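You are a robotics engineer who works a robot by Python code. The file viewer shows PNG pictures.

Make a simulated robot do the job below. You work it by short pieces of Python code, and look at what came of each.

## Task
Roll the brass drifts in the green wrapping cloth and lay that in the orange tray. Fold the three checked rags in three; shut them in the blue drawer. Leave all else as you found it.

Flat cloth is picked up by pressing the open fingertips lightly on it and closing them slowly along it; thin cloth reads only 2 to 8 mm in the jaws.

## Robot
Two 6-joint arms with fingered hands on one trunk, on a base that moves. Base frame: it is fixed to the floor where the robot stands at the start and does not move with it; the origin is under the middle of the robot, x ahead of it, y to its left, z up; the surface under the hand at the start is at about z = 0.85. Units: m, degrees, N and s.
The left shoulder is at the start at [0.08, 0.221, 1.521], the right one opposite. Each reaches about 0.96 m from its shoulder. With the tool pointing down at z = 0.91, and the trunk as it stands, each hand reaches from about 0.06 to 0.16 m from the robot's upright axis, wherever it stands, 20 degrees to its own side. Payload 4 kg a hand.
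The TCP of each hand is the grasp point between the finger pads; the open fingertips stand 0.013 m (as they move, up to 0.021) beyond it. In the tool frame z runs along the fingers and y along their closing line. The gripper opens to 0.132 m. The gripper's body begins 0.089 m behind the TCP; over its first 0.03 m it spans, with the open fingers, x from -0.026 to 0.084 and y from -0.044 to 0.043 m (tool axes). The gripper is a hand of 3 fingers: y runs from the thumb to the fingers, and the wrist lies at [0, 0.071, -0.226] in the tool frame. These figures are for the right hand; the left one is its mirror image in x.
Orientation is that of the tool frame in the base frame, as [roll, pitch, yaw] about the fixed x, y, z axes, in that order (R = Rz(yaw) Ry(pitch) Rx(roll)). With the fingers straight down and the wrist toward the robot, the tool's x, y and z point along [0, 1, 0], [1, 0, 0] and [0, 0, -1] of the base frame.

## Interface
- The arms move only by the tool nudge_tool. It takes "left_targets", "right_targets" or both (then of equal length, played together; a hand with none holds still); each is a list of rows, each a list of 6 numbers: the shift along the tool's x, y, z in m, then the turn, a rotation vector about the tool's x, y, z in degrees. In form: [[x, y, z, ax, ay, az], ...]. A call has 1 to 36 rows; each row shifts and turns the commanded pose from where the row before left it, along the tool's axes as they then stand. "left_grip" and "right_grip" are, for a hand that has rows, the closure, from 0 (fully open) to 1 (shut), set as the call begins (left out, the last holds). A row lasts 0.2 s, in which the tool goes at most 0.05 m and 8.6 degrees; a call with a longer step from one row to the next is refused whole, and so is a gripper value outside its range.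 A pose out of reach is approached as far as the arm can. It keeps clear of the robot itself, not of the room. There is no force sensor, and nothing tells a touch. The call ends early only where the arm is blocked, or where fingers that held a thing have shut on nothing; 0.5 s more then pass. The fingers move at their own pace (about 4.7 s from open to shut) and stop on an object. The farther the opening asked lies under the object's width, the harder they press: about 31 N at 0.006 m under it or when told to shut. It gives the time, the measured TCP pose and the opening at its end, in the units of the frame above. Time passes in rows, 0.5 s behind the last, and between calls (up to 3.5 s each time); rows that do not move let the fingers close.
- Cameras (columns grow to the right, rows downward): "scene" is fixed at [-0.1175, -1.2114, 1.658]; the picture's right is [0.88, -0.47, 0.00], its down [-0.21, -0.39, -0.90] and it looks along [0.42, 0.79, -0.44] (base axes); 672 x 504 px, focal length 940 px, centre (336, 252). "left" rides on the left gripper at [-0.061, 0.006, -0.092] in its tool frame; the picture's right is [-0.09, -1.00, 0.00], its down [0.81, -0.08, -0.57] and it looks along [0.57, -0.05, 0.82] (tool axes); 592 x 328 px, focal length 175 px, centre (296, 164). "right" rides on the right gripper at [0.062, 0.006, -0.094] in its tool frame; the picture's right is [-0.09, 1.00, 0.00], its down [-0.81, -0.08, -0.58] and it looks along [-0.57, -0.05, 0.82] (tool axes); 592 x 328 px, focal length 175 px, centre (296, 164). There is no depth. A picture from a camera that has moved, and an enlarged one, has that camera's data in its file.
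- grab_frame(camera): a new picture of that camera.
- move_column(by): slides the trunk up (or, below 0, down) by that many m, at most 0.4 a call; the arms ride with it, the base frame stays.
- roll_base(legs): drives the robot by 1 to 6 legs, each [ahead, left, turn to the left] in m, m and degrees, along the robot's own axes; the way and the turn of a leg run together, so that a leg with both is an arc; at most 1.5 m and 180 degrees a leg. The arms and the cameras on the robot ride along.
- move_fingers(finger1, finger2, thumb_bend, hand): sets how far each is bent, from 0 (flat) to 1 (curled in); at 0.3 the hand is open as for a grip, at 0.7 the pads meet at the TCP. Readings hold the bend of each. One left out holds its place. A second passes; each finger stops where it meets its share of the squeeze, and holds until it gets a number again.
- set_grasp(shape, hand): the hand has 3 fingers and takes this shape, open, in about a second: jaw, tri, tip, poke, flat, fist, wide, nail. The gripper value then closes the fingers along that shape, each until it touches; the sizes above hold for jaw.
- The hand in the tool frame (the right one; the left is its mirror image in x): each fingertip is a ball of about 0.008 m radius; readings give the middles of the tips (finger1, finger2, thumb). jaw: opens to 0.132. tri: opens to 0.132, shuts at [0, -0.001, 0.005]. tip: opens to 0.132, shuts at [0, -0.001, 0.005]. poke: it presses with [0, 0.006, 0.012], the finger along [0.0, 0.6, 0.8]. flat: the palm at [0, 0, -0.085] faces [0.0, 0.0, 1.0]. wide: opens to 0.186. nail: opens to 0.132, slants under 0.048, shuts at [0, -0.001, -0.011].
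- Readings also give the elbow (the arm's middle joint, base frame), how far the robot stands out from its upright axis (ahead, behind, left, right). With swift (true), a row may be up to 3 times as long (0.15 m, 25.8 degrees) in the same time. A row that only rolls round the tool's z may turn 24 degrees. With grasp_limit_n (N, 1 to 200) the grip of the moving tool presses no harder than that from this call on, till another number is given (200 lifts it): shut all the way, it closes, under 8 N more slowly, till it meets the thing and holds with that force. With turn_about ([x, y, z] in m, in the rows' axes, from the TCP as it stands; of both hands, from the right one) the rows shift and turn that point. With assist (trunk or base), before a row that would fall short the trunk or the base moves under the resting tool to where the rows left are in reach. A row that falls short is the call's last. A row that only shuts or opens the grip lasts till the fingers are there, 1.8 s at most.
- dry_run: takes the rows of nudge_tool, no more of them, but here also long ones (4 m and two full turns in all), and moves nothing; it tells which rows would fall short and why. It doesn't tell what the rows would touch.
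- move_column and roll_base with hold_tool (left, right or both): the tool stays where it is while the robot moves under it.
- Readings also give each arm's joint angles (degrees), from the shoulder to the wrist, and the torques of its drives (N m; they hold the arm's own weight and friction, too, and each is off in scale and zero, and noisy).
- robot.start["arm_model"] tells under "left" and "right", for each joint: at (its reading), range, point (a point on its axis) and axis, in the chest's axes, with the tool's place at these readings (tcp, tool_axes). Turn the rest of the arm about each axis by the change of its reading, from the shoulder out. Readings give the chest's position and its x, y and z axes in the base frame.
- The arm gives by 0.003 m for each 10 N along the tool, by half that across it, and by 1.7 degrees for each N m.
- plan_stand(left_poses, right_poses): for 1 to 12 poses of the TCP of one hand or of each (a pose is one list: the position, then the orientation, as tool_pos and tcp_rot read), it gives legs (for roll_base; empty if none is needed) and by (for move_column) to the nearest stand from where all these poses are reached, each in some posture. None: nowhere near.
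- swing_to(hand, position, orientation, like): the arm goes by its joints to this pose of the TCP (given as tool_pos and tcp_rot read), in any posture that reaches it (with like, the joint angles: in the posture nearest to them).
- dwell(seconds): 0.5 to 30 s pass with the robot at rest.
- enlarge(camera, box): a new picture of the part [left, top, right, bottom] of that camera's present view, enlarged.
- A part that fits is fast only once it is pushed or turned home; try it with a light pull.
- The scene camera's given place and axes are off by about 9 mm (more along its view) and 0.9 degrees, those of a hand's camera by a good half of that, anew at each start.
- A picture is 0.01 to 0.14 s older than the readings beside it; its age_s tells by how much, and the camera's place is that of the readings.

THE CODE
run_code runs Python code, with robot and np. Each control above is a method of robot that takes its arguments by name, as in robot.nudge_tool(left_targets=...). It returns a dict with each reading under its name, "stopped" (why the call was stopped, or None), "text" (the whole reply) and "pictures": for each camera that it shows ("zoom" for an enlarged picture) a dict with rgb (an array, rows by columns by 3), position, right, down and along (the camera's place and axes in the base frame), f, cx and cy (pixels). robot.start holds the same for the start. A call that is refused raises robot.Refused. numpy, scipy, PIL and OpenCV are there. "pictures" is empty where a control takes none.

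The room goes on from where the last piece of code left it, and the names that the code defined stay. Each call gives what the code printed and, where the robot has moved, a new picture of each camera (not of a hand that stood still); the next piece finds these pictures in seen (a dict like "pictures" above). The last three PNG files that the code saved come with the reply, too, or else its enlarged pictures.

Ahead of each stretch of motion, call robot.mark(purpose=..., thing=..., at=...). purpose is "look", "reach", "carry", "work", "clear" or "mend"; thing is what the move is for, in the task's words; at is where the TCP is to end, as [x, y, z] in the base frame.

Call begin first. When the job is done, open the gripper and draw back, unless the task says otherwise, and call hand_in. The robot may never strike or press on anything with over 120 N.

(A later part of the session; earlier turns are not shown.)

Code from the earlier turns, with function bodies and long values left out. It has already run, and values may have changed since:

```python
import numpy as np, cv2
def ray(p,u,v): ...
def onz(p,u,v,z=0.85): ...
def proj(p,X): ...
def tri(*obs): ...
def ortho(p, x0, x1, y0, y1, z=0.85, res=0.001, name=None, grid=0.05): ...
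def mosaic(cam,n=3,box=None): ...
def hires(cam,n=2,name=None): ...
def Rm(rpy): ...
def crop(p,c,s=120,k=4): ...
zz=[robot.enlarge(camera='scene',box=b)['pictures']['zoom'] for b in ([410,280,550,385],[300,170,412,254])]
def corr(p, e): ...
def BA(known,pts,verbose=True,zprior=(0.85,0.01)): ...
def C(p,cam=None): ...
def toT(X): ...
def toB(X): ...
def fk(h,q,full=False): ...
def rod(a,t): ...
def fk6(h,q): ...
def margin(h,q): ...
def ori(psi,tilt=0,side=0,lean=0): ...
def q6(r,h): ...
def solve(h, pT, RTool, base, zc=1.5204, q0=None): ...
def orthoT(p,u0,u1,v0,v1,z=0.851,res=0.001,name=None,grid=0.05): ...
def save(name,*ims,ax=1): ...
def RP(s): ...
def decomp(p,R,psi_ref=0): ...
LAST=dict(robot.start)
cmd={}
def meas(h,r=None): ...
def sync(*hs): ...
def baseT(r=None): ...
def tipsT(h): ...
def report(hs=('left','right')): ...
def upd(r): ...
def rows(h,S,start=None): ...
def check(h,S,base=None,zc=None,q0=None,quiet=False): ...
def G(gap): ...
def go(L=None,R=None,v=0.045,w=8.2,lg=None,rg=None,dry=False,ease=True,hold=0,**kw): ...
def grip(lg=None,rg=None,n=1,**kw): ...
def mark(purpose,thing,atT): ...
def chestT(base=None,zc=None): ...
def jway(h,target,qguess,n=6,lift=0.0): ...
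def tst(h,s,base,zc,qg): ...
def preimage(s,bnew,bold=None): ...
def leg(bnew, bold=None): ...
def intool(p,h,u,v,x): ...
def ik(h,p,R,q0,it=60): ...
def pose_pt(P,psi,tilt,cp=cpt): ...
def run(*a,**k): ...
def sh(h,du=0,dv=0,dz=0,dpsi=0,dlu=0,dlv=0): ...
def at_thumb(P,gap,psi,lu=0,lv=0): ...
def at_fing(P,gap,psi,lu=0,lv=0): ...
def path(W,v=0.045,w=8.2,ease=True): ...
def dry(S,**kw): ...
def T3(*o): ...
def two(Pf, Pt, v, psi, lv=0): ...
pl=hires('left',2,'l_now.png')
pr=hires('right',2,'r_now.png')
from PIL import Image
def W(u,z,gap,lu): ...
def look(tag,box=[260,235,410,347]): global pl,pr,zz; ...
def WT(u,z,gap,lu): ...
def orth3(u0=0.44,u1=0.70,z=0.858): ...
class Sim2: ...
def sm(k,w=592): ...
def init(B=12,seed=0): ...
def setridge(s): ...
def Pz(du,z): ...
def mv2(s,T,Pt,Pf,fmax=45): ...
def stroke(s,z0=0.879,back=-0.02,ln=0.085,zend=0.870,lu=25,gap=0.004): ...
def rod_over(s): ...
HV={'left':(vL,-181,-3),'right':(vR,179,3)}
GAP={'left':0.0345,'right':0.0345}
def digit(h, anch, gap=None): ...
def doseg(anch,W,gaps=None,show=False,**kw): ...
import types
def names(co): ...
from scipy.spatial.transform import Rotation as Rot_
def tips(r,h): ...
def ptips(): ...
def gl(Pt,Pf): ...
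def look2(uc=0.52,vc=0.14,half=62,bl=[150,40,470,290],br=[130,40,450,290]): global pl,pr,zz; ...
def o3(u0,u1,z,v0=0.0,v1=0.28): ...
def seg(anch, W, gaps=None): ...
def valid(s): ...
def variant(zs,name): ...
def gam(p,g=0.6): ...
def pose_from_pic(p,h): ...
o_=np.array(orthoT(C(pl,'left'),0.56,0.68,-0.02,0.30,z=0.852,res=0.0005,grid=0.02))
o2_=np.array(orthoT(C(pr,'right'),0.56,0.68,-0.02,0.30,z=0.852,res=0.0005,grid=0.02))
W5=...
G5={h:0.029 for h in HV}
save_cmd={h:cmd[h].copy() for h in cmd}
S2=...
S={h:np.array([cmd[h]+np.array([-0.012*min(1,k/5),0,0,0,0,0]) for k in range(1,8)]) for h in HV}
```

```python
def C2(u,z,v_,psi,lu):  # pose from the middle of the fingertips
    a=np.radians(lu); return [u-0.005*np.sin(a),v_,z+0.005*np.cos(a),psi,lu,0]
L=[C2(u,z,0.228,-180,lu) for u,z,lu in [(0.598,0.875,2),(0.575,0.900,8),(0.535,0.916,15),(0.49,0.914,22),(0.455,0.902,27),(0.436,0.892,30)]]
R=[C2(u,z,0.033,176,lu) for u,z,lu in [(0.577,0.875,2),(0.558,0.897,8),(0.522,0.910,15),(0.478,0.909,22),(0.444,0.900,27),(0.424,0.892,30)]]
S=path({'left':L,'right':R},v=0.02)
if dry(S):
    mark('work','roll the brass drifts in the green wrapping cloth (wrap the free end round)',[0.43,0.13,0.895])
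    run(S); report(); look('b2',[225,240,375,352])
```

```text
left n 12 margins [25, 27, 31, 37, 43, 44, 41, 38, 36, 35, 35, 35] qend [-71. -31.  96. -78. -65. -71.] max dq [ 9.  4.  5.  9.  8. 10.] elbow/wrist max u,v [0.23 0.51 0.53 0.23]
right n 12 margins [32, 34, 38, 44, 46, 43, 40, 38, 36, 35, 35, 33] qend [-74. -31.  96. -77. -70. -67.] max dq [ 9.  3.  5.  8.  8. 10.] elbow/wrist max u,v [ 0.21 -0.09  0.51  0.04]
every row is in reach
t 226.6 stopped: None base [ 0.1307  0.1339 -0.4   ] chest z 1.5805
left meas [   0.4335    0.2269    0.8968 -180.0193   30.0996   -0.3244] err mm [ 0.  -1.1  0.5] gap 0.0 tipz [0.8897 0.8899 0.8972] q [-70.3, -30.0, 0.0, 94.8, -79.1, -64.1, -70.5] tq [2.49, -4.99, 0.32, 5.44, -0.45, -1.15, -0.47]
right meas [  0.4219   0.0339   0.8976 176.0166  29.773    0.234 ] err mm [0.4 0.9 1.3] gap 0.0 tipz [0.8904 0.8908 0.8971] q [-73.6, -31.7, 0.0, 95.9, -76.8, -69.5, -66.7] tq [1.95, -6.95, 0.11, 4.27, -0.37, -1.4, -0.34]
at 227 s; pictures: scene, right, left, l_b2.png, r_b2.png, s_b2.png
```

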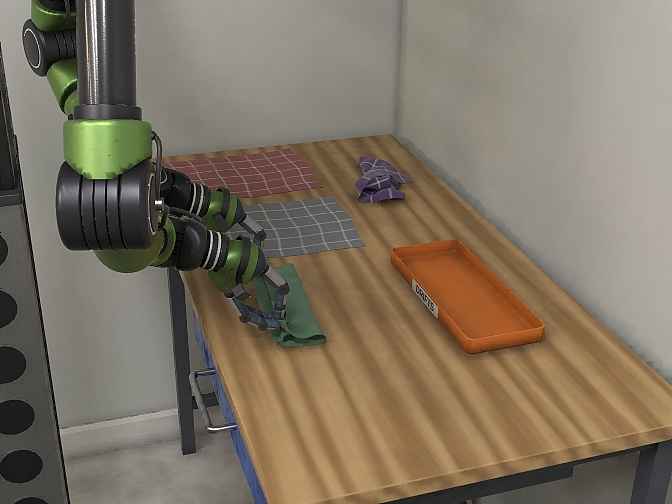

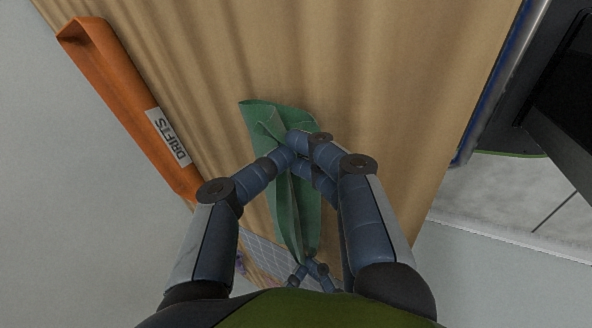

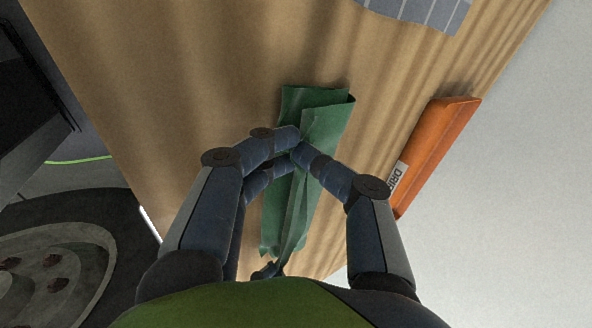

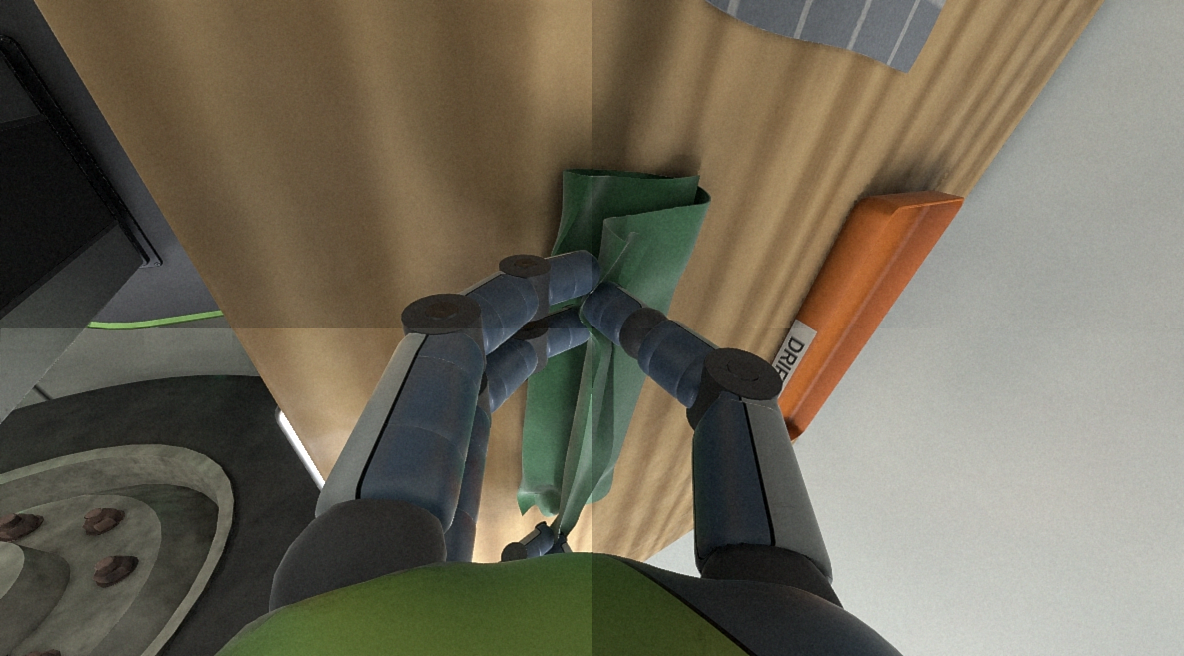

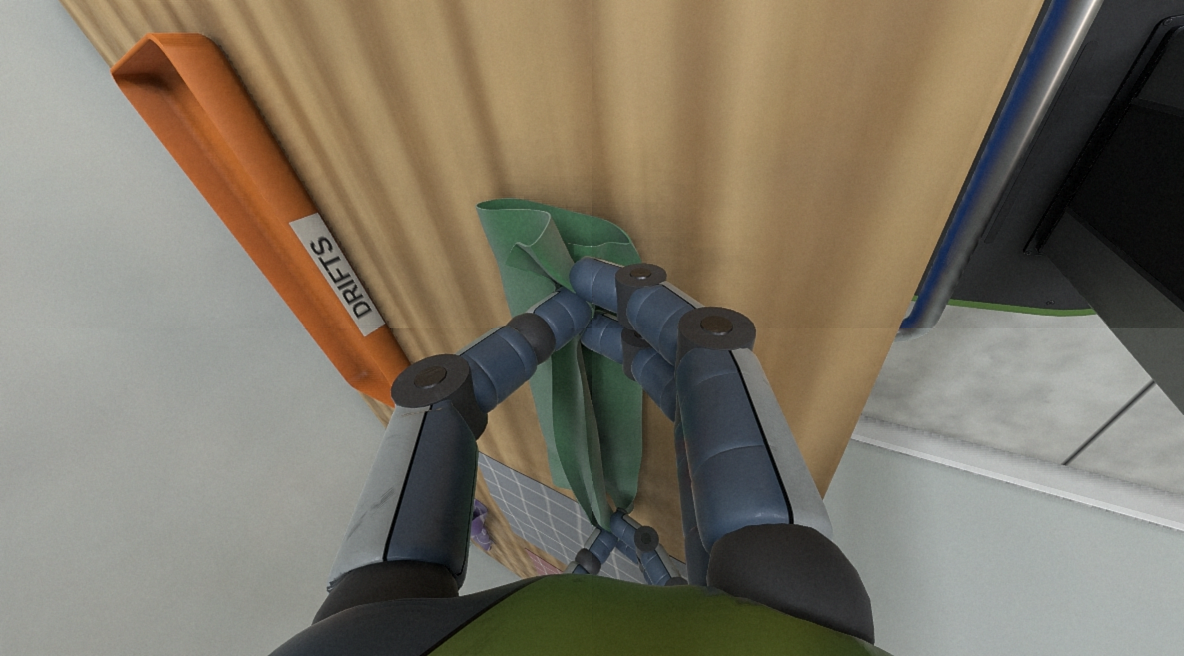

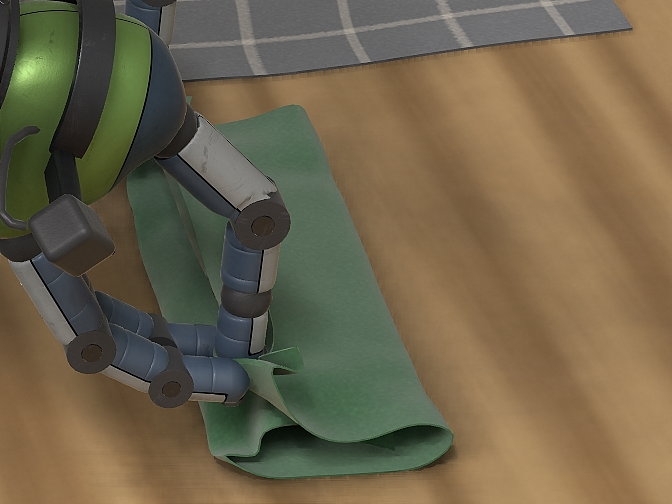

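```python
ims=[np.array(orthoT(C(p_,c_),0.38,0.54,-0.02,0.30,z=z_,res=0.0004,grid=0.02)) for p_,c_,z_ in((pl,'left',0.86),(pr,'right',0.86),(zz,'scene',0.86))]
Image.fromarray(np.clip(np.vstack(ims)*1.4,0,255).astype(np.uint8)).save('o.png')
za=robot.enlarge(camera='left',box=[250,150,350,275])['pictures']['zoom']; zb=robot.enlarge(camera='right',box=[245,150,345,275])['pictures']['zoom']
Image.fromarray(np.vstack([gam(za,0.8),gam(zb,0.8)])).resize((888,984),Image.LANCZOS).save('v.png')
```

```text
at 227 s; pictures: o.png, v.png
```

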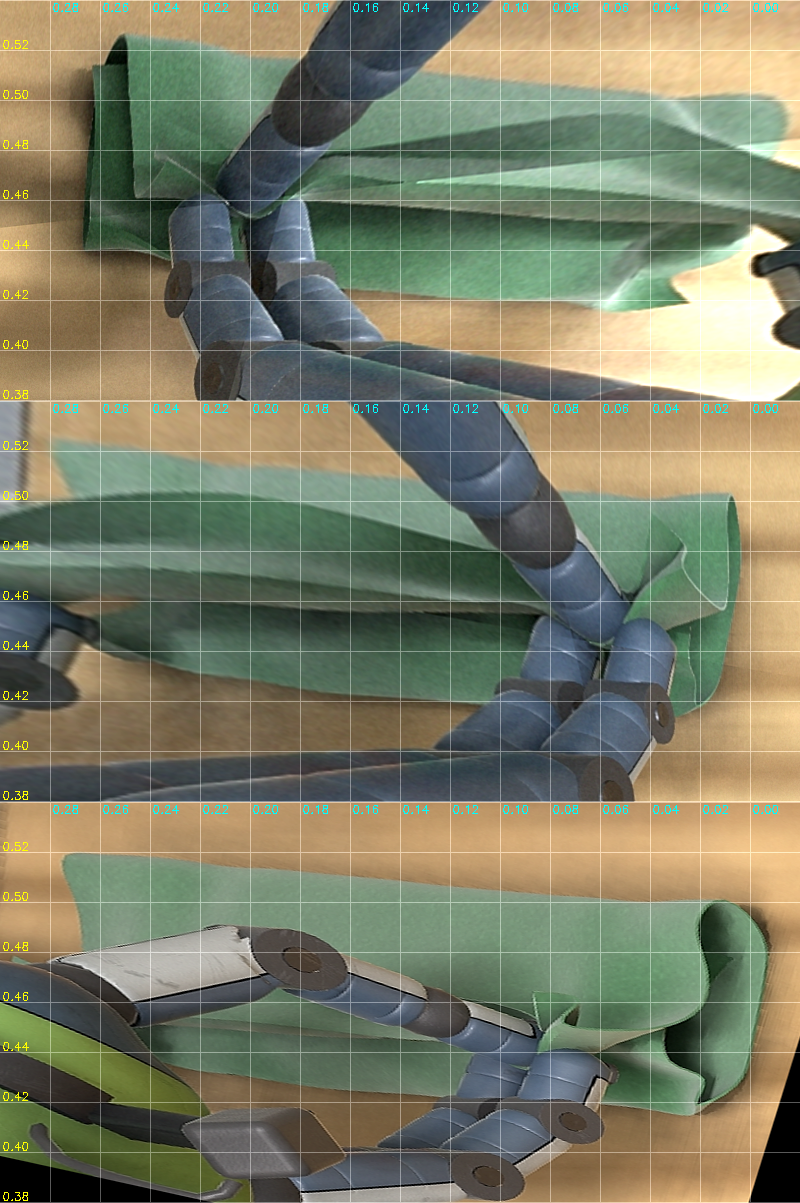

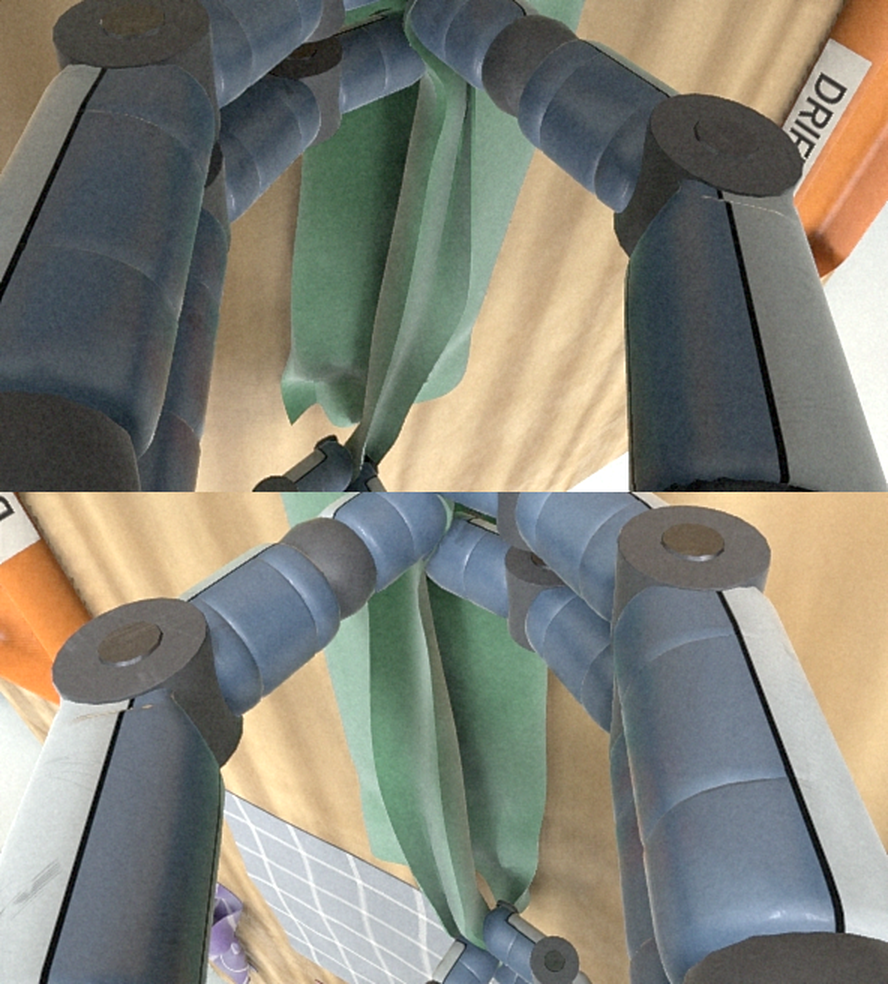

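```python
L=[C2(u,z,0.226,-180,lu) for u,z,lu in [(0.420,0.884,33),(0.409,0.870,35)]]
R=[C2(u,z,0.036,176,lu) for u,z,lu in [(0.409,0.884,33),(0.398,0.870,35)]]
S=path({'left':L,'right':R},v=0.012)
if dry(S):
    run(S); report(); look('b3',[225,240,375,352])
```

```text
left n 5 margins [33, 28, 23, 20, 18] qend [-89. -28.  87. -77. -82. -60.] max dq [5. 1. 3. 0. 5. 3.] elbow/wrist max u,v [0.21 0.51 0.25 0.23]
right n 5 margins [30, 25, 20, 16, 15] qend [-92. -28.  87. -75. -86. -56.] max dq [5. 1. 3. 1. 5. 3.] elbow/wrist max u,v [ 0.22 -0.23  0.24  0.04]
every row is in reach
t 228.5 stopped: None base [ 0.1306  0.1338 -0.4   ] chest z 1.5805
left meas [   0.4055    0.2262    0.8744 -179.8367   35.1003   -0.1131] err mm [-0.7  0.2  0.3] gap 0.0 tipz [0.8673 0.8679 0.8758] q [-87.6, -27.5, 0.0, 85.8, -78.5, -80.2, -59.4] tq [1.58, -3.49, 0.22, 4.96, -0.51, -0.82, -0.28]
right meas [  0.3947   0.0359   0.8752 175.8236  34.579    0.1397] err mm [-0.5 -0.1  1.1] gap 0.0 tipz [0.868  0.8684 0.8752] q [-92.0, -28.7, 0.0, 86.9, -74.4, -86.0, -55.6] tq [0.6, -4.35, -0.61, 4.14, -0.31, -0.98, -0.19]
at 229 s; pictures: scene, right, left, l_b3.png, r_b3.png, s_b3.png
```

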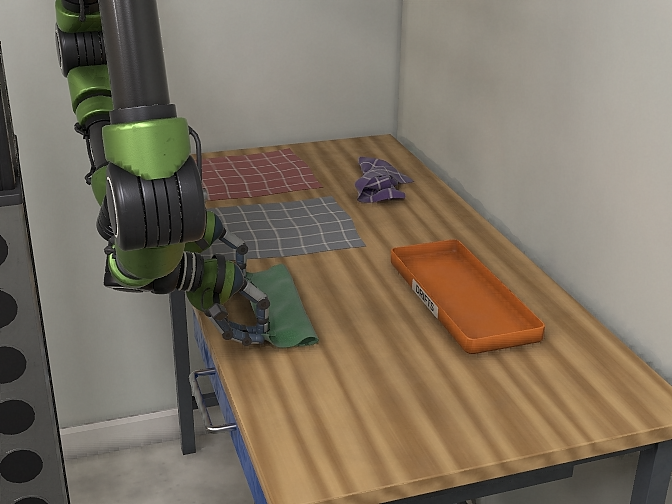

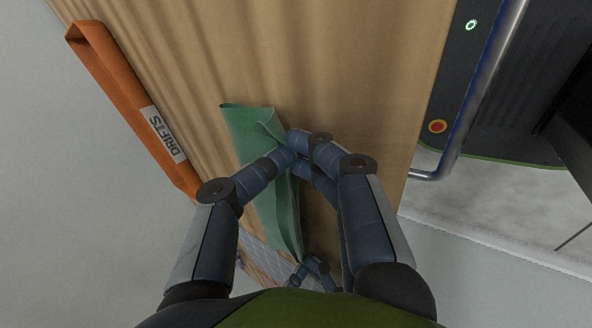

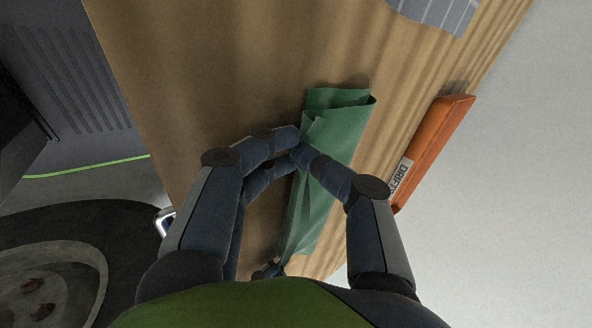

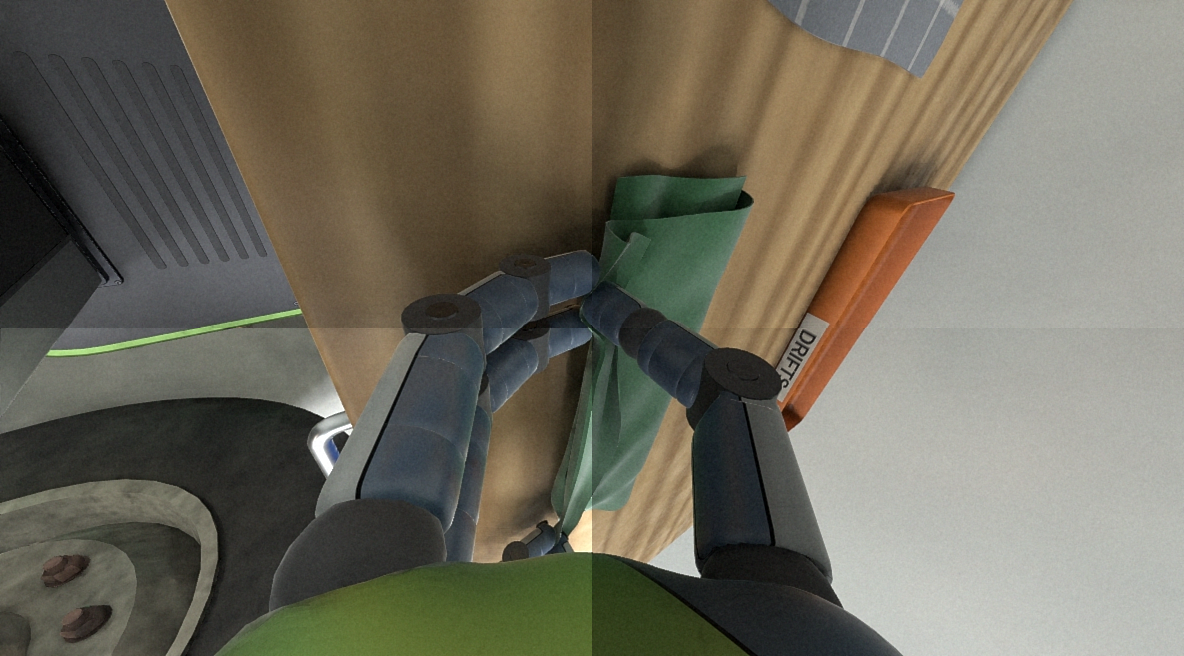

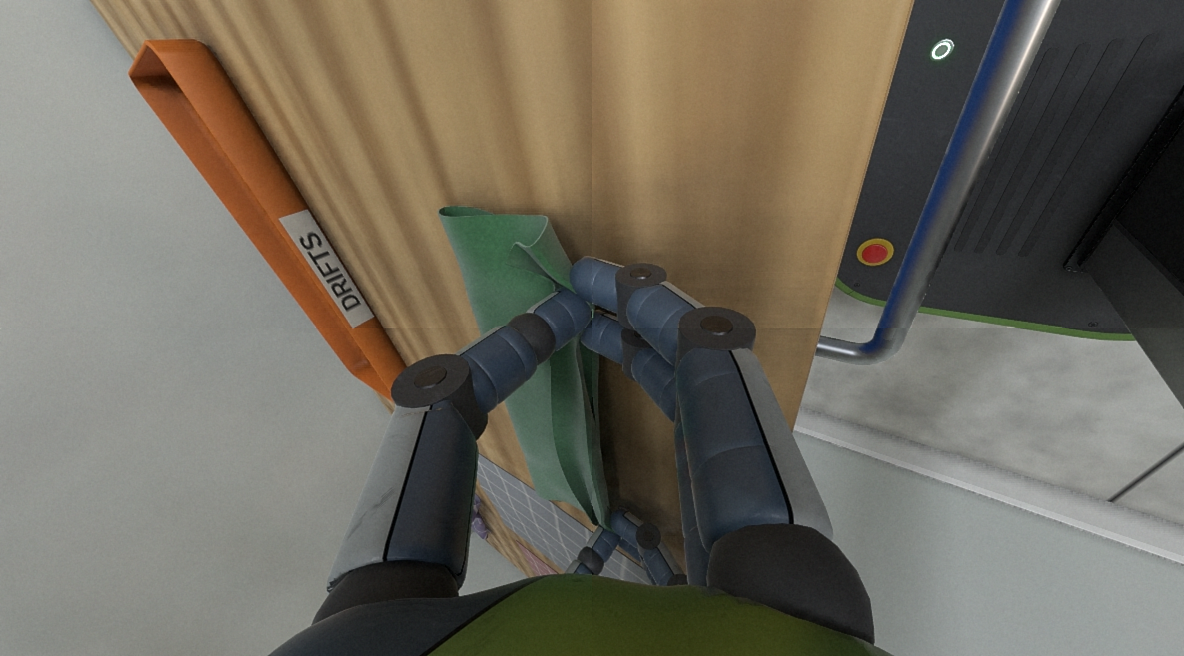

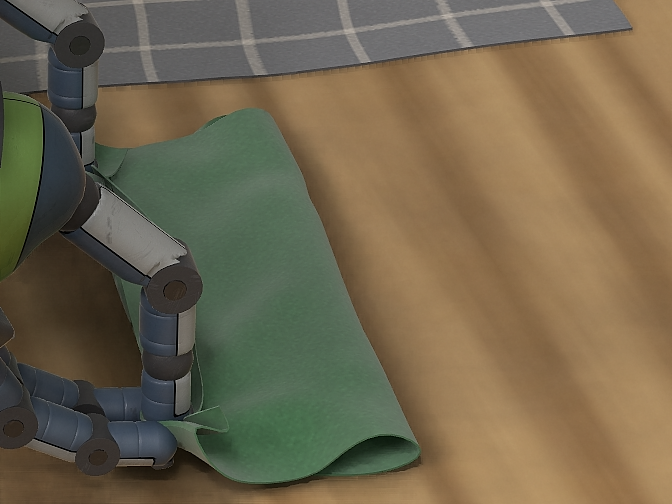

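```python
L=[[0.404,0.226,0.877,-180,33,0],[0.400,0.226,0.884,-180,29,0],[0.405,0.222,0.915,-180,16,0],[0.435,0.212,0.93,-181,0,-2]]
R=[[0.393,0.036,0.877,176,33,0],[0.389,0.036,0.884,176,29,0],[0.395,0.045,0.915,176,16,0],[0.428,0.066,0.93,177,0,2]]
S=path({'left':L,'right':R},v=[0.002,0.005,0.015,0.02])
if dry(S):
    mark('clear','green wrapping cloth',[0.43,0.14,0.93])
    run(S,lg=G(0.06),rg=G(0.06)); GAP.update({h:0.06 for h in HV}); report(); look('b4',[225,240,375,352])
```

```text
left n 9 margins [19, 19, 21, 23, 31, 33, 34, 35, 36] qend [ -41.  -27.  111.  -29.  -55. -128.] max dq [12.  3.  7. 14.  7. 17.] elbow/wrist max u,v [0.21 0.52 0.37 0.23]
right n 9 margins [15, 16, 17, 20, 28, 33, 35, 36, 37] qend [ -45.  -25.  110.  -32.  -59. -121.] max dq [12.  4.  6. 12.  7. 16.] elbow/wrist max u,v [ 0.22 -0.18  0.36  0.06]
every row is in reach
t 231.8 stopped: None base [ 0.1307  0.1339 -0.4   ] chest z 1.5805
left meas [   0.4343    0.2128    0.9306 -180.8983    0.0686   -2.0013] err mm [-0.7  0.8  0.6] gap 0.0607 tipz [0.9247 0.9259 0.9259] q [-42.2, -26.4, 0.0, 110.7, -29.6, -54.9, -127.2] tq [0.32, -0.54, 0.18, 7.89, -0.29, 0.46, -0.04]
right meas [  0.428    0.0652   0.9307 177.0037  -0.0899   2.1076] err mm [-0.  -0.8  0.7] gap 0.061 tipz [0.9254 0.9266 0.927 ] q [-44.8, -26.4, 0.0, 110.8, -32.5, -58.5, -120.3] tq [0.45, 1.23, -0.1, 6.77, -0.29, 0.31, 0.05]
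at 232 s; pictures: scene, right, left, l_b4.png, r_b4.png, s_b4.png
```

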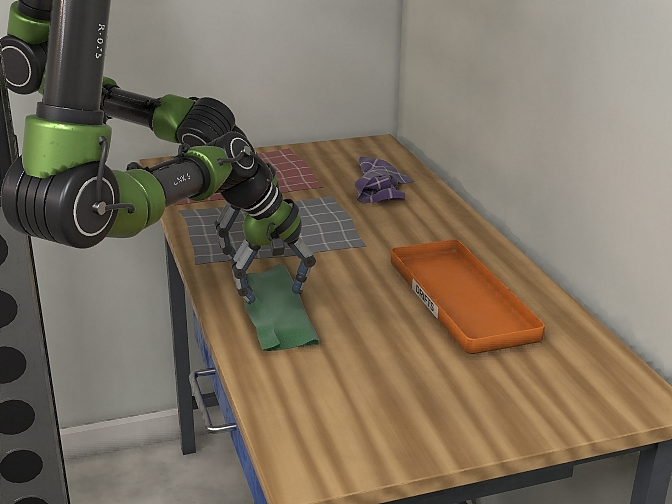

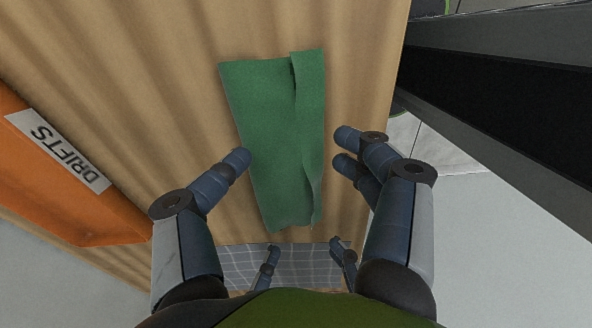

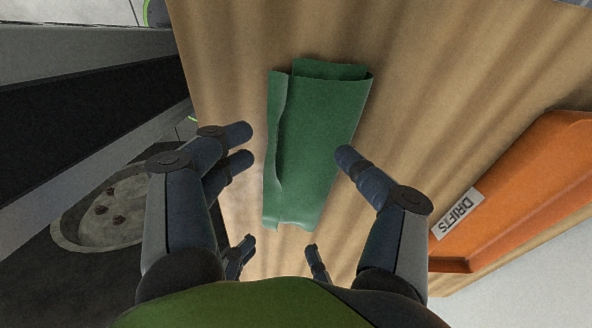

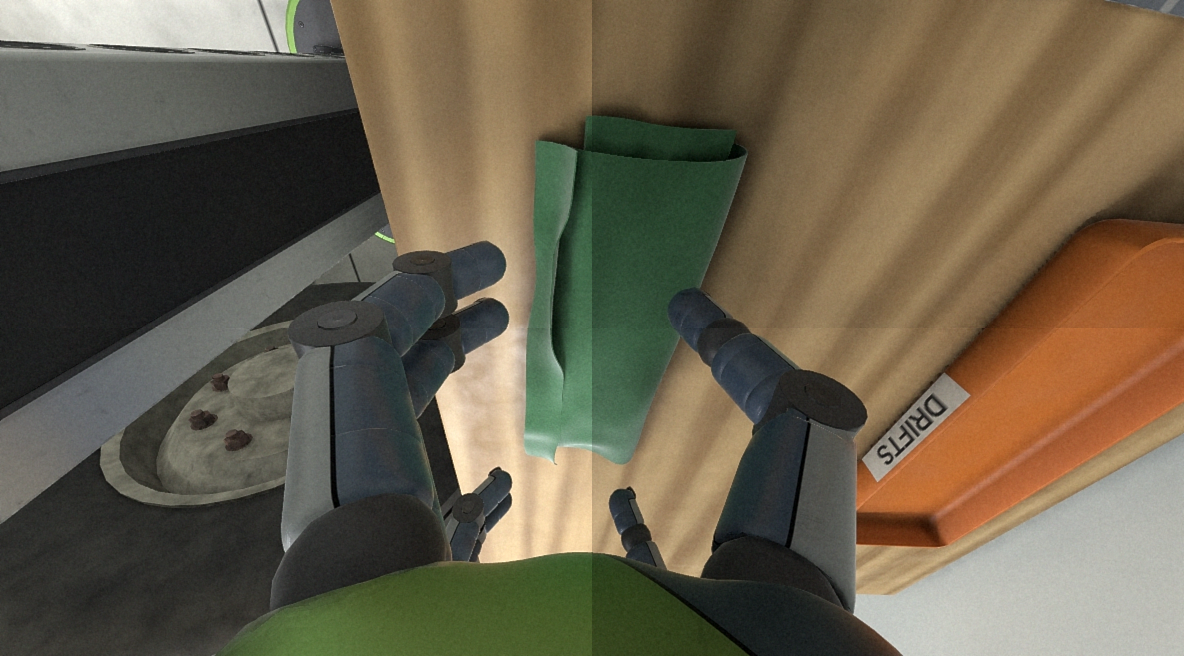

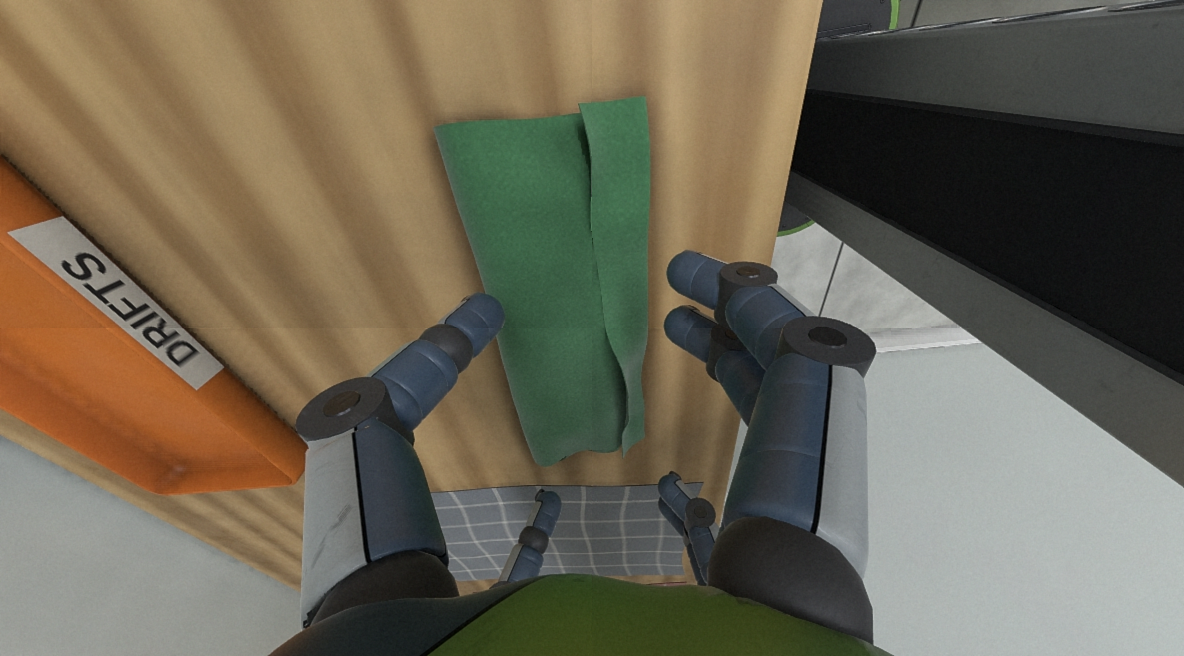

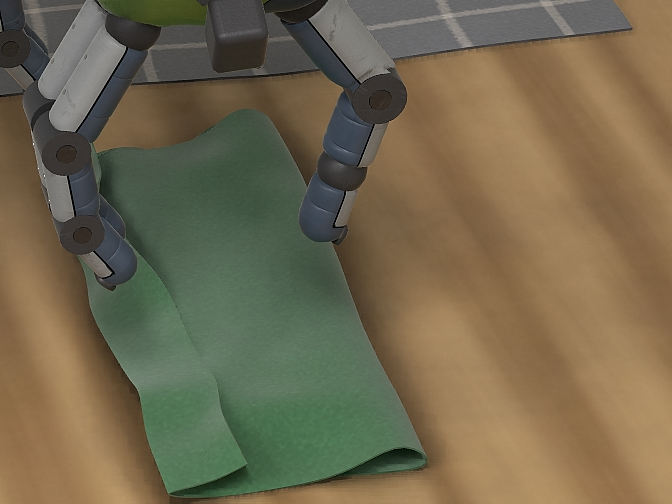

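```python
ims=[np.array(orthoT(C(p_,c_),0.37,0.53,-0.02,0.30,z=z_,res=0.0004,grid=0.02)) for p_,c_,z_ in((pl,'left',0.86),(pr,'right',0.86),(zz,'scene',0.86))]
Image.fromarray(np.clip(np.vstack(ims)*1.4,0,255).astype(np.uint8)).save('o.png')
# hem edge: height from the left camera's curve against the scene camera's and right camera's curves
El=[(577,152),(574,185),(569,215),(560,238),(555,270),(553,310),(553,345),(560,365),(564,385),(563,410)]
Es=np.array([(247,466),(228,435),(217,405),(216,380),(205,355),(185,325),(175,295),(158,268),(137,252)])
cl=C(pl,'left'); cr=C(pr,'right'); cs_=C(zz,'scene')
for e_ in El:
    print(e_,[ (z_,np.round(toT(onz(cl,*e_,z_))[:2],3).tolist(),np.round(proj(cr,onz(cl,*e_,z_))[:2]).tolist(),np.round(proj(cs_,onz(cl,*e_,z_))[:2]).tolist()) for z_ in (0.865,0.885)])
```

```text
(577, 152) [(0.865, [0.426, 0.253], [619.0, 453.0], [93.0, 148.0]), (0.885, [0.427, 0.257], [620.0, 477.0], [90.0, 100.0])]
(574, 185) [(0.865, [0.426, 0.239], [618.0, 442.0], [99.0, 164.0]), (0.885, [0.426, 0.244], [620.0, 469.0], [96.0, 114.0])]
(569, 215) [(0.865, [0.424, 0.224], [619.0, 431.0], [103.0, 181.0]), (0.885, [0.425, 0.231], [620.0, 459.0], [100.0, 129.0])]
(560, 238) [(0.865, [0.42, 0.212], [623.0, 421.0], [100.0, 197.0]), (0.885, [0.421, 0.22], [624.0, 450.0], [97.0, 142.0])]
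(555, 270) [(0.865, [0.417, 0.193], [624.0, 405.0], [106.0, 220.0]), (0.885, [0.419, 0.204], [625.0, 437.0], [102.0, 162.0])]
(553, 310) [(0.865, [0.417, 0.167], [622.0, 379.0], [120.0, 252.0]), (0.885, [0.418, 0.18], [624.0, 415.0], [115.0, 190.0])]
(553, 345) [(0.865, [0.417, 0.14], [619.0, 349.0], [138.0, 286.0]), (0.885, [0.419, 0.156], [620.0, 391.0], [130.0, 219.0])]
(560, 365) [(0.865, [0.422, 0.123], [608.0, 329.0], [162.0, 306.0]), (0.885, [0.423, 0.141], [611.0, 374.0], [151.0, 236.0])]
(564, 385) [(0.865, [0.425, 0.104], [599.0, 304.0], [183.0, 329.0]), (0.885, [0.426, 0.125], [603.0, 354.0], [170.0, 255.0])]
(563, 410) [(0.865, [0.425, 0.077], [593.0, 262.0], [202.0, 365.0]), (0.885, [0.426, 0.101], [598.0, 320.0], [186.0, 286.0])]
at 232 s; pictures: o.png
```

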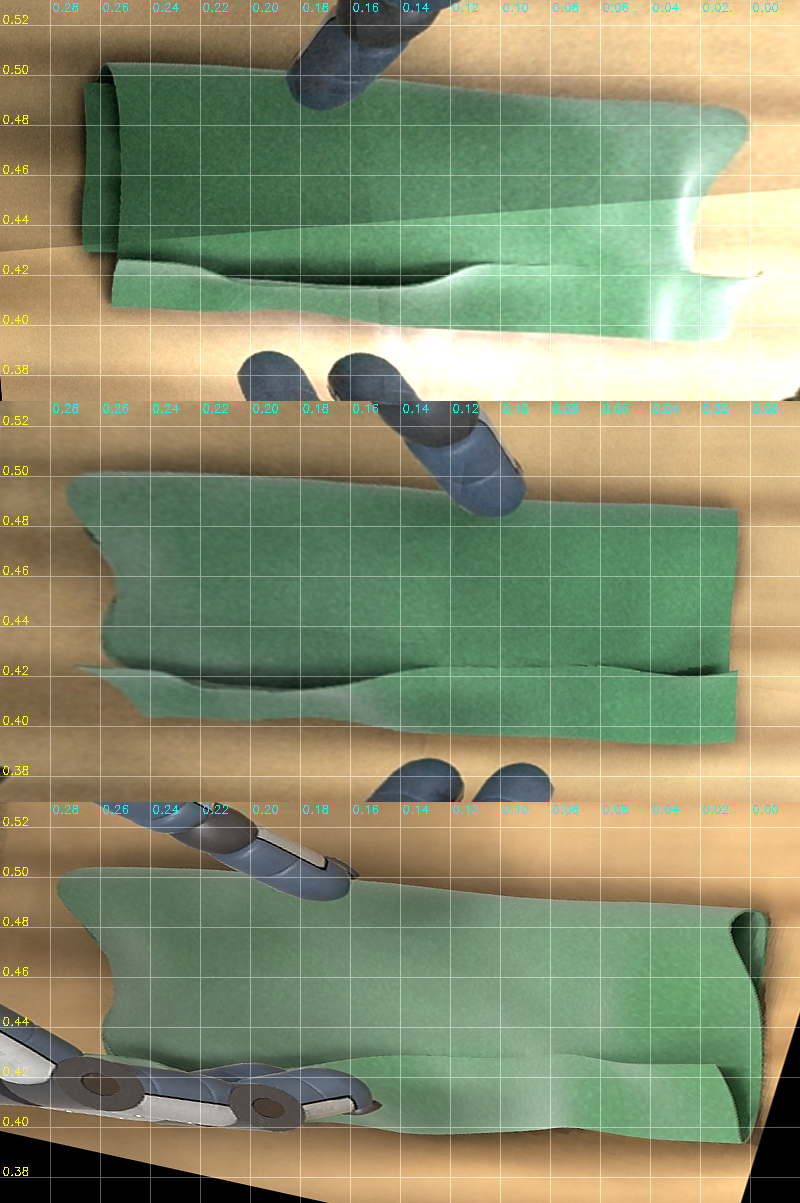

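```python
def AF(u,v_,z,psi,lu,lv=0,gap=0.06): return at_fing(np.array([u,v_,z]),gap,psi,lu,lv)
L=[AF(0.434,0.180,0.902,-181,14),AF(0.434,0.178,0.8755,-181,18),AF(0.408,0.176,0.872,-181,20),AF(0.388,0.168,0.8655,-181,21)]
R0=cmd['right'].copy(); R1=np.array([0.44,0.025,0.935,177,8,2.])
R=[R1,R1,R1,R1]
S=path({'left':L,'right':R},v=[0.025,0.012,0.009,0.009])
if dry(S):
    mark('mend','green wrapping cloth (turn the hem out)',list(L[-1][:3]))
    run(S); report(); look('b5',[225,240,375,352])
```

```text
Traceback (most recent call last):
  File "code72", line 19, in path
    if all(np.linalg.norm(r[:3])<lim[0] and np.linalg.norm(r[3:])<lim[1] for h in S for r in rows(h,S[h])): break
       ~~~^^^^^^^^^^^^^^^^^^^^^^^^^^^^^^^^^^^^^^^^^^^^^^^^^^^^^^^^^^^^^^^^^^^^^^^^^^^^^^^^^^^^^^^^^^^^^^^^
  File "code72", line 19, in <genexpr>
    if all(np.linalg.norm(r[:3])<lim[0] and np.linalg.norm(r[3:])<lim[1] for h in S for r in rows(h,S[h])): break
                                                                                             ~~~~^^^^^^^^
  File "code12", line 52, in rows
    Ra=RP(a);out.append(np.r_[Ra.T@(b[:3]-a[:3]),np.degrees(Rot.from_matrix(Ra.T@RP(b)).as_rotvec())]);a=b
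  File "code12", line 5, in RP
    return Rot.from_rotvec(np.radians([s[5],-s[4],0])).as_matrix()@rod([0,0,1],np.radians(s[3]))@R0
           ~~~~~~~~~~~~~~~~~~~~~~~~~~~~~~~~~~~~~~~~~~~~~~~~~~~~~~~~~~~~~~~~~~~~~~~~~~~~~~~~~~~~~^~~
ValueError: matmul: Input operand 1 has a mismatch in its core dimension 0, with gufunc signature (n?,k),(k,m?)->(n?,m?) (size 6 is different from 3)
at 232 s; pictures: none, as the robot has not moved
```

```python
R0=np.array([[0,1,0],[1,0,0],[0,0,-1.]])
Rb=Rot_.from_euler('xyz',LAST['left_tcp_rot'],degrees=True).as_matrix(); Rt=np.array([toT(Rb[:,i])-toT(np.zeros(3)) for i in range(3)]).T
print(np.round(Rt-RP(cmd['left']),3))
import dis
used=set()
def gl_(co):
    o={i.argval for i in dis.get_instructions(co) if i.opname=='LOAD_GLOBAL'}
    for c in co.co_consts:
        if isinstance(c,types.CodeType): o|=gl_(c)
    return o
for k_,f_ in list(globals().items()):
    if isinstance(f_,types.FunctionType) and f_.__code__.co_filename.startswith('code') and int(f_.__code__.co_filename[4:])<86: used|=gl_(f_.__code__)
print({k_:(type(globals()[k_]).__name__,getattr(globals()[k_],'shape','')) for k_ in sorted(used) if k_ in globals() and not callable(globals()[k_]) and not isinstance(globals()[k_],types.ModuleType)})
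```

```text
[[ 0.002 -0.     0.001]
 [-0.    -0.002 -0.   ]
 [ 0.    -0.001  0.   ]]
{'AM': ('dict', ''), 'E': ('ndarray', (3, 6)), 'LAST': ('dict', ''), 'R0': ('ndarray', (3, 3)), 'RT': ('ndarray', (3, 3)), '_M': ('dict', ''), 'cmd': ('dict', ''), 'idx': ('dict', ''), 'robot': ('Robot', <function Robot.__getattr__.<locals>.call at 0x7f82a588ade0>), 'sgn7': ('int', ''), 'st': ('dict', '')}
at 232 s; pictures: none, as the robot has not moved
```

```python
L=[AF(0.434,0.180,0.902,-181,14),AF(0.434,0.178,0.8755,-181,18),AF(0.408,0.176,0.872,-181,20),AF(0.388,0.168,0.8655,-181,21)]
Rw=np.array([0.44,0.025,0.935,177,8,2.])
S=path({'left':L,'right':[Rw,Rw,Rw,Rw]},v=[0.025,0.012,0.009,0.009])
if dry(S):
    mark('mend','green wrapping cloth (turn the hem out)',list(L[-1][:3]))
    run(S); report(); look('b5',[225,240,375,352])
```

```text
left n 11 margins [37, 41, 43, 43, 43, 43, 42, 42, 39, 36, 35] qend [-72. -24.  94. -66. -65. -81.] max dq [ 5.  2.  5. 10.  2. 10.] elbow/wrist max u,v [0.18 0.46 0.36 0.21]
right n 11 margins [36, 35, 34, 34, 34, 34, 34, 34, 34, 34, 34] qend [ -40.  -31.  113.  -40.  -49. -118.] max dq [3. 3. 1. 4. 5. 1.] elbow/wrist max u,v [ 0.11 -0.18  0.36  0.05]
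every row is in reach
t 234.4 stopped: None base [ 0.1306  0.1338 -0.4   ] chest z 1.5805
left meas [   0.421     0.1684    0.8845 -180.9559   21.102    -0.0451] err mm [-0.7  1.1  0.7] gap 0.0607 tipz [0.8654 0.8661 0.8941] q [-72.0, -22.9, 0.0, 93.3, -66.6, -64.6, -80.8] tq [0.95, 0.55, 0.24, 7.07, -0.53, 0.01, -0.07]
right meas [  0.4398   0.0239   0.9352 177.1472   7.7013   1.9258] err mm [-0.2 -1.1  0.2] gap 0.061 tipz [0.9248 0.9259 0.9369] q [-39.3, -32.2, 0.0, 112.7, -39.8, -48.1, -118.3] tq [0.95, -0.81, -0.79, 7.06, -0.31, 0.34, -0.05]
at 234 s; pictures: scene, right, left, l_b5.png, r_b5.png, s_b5.png
```

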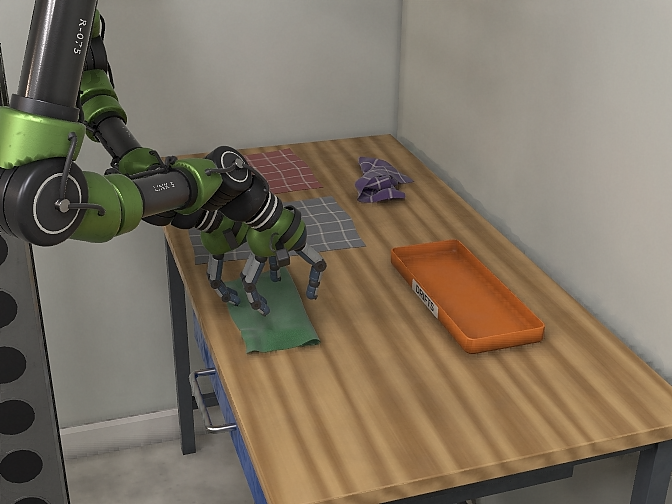

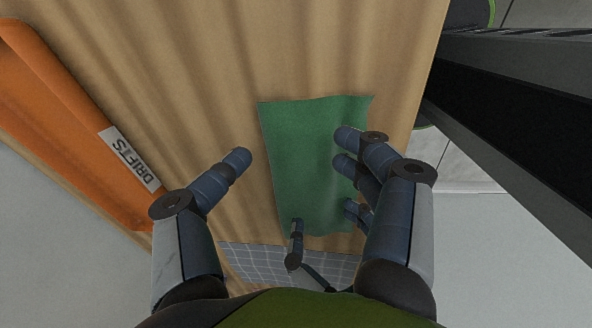

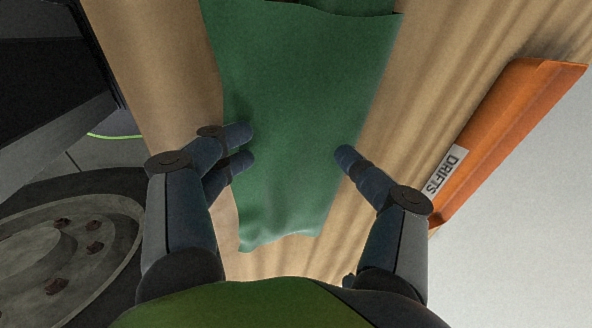

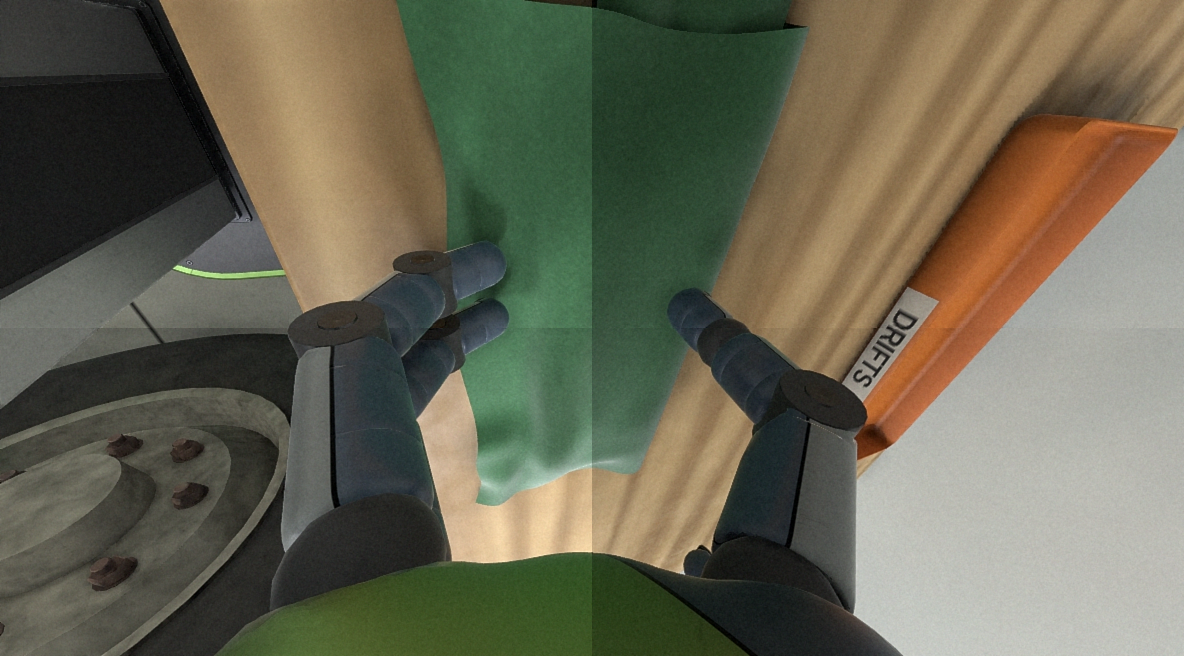

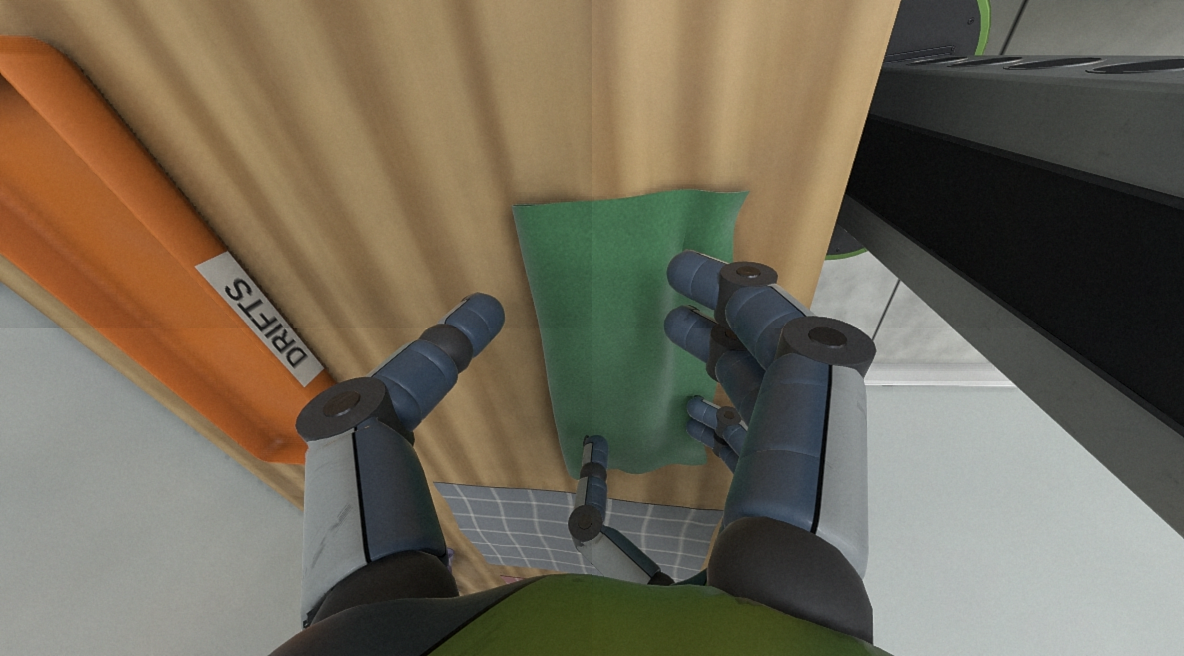

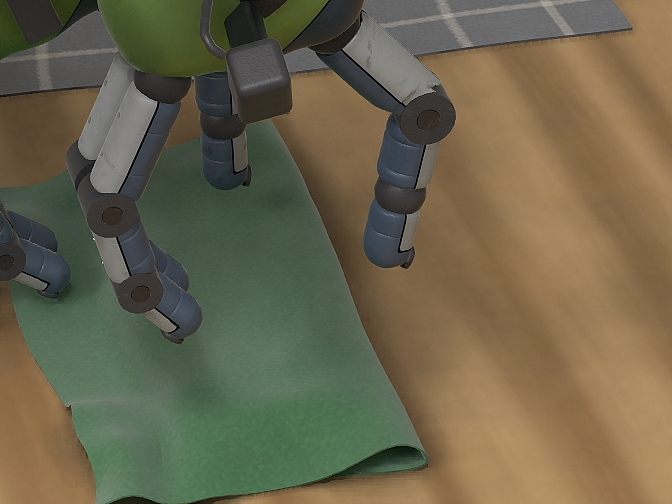

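```python
L=[[0.432,0.176,0.912,-182,16,-2],[0.463,0.200,0.905,-183.5,2,-6],[0.465,0.200,0.880,-183.5,-1,-6],[0.465,0.200,0.8675,-183.5,-1,-6]]
R=[[0.447,0.040,0.925,177,5,3],[0.456,0.080,0.905,176.5,1,6],[0.457,0.080,0.880,176.5,-1,6],[0.457,0.080,0.8675,176.5,-1,6]]
S=path({'left':L,'right':R},v=[0.016,0.014,0.012,0.007])
if dry(S):
    mark('reach','green wrapping cloth with the drifts',[0.46,0.14,0.8675])
    run(S,lg=G(0.09),rg=G(0.09)); GAP.update({h:0.09 for h in HV}); ptips(); look2(0.46)
```

```text
left n 11 margins [36, 40, 39, 39, 40, 41, 38, 37, 37, 37, 38] qend [ -34.  -21.   97.  -23.  -41. -134.] max dq [ 8.  2.  4. 11.  6. 13.] elbow/wrist max u,v [0.18 0.47 0.4  0.23]
right n 11 margins [35, 36, 38, 39, 41, 43, 45, 46, 46, 46, 47] qend [ -40.  -19.   95.  -30.  -47. -120.] max dq [1. 2. 2. 2. 1. 2.] elbow/wrist max u,v [ 0.14 -0.14  0.39  0.06]
every row is in reach
left fingers [0.4115 0.2039 0.8638] thumb [0.5182 0.1972 0.8634]
right fingers [0.4047 0.0829 0.8636] thumb [0.511  0.0764 0.8622]
at 237 s; pictures: scene, right, left, v.png
```

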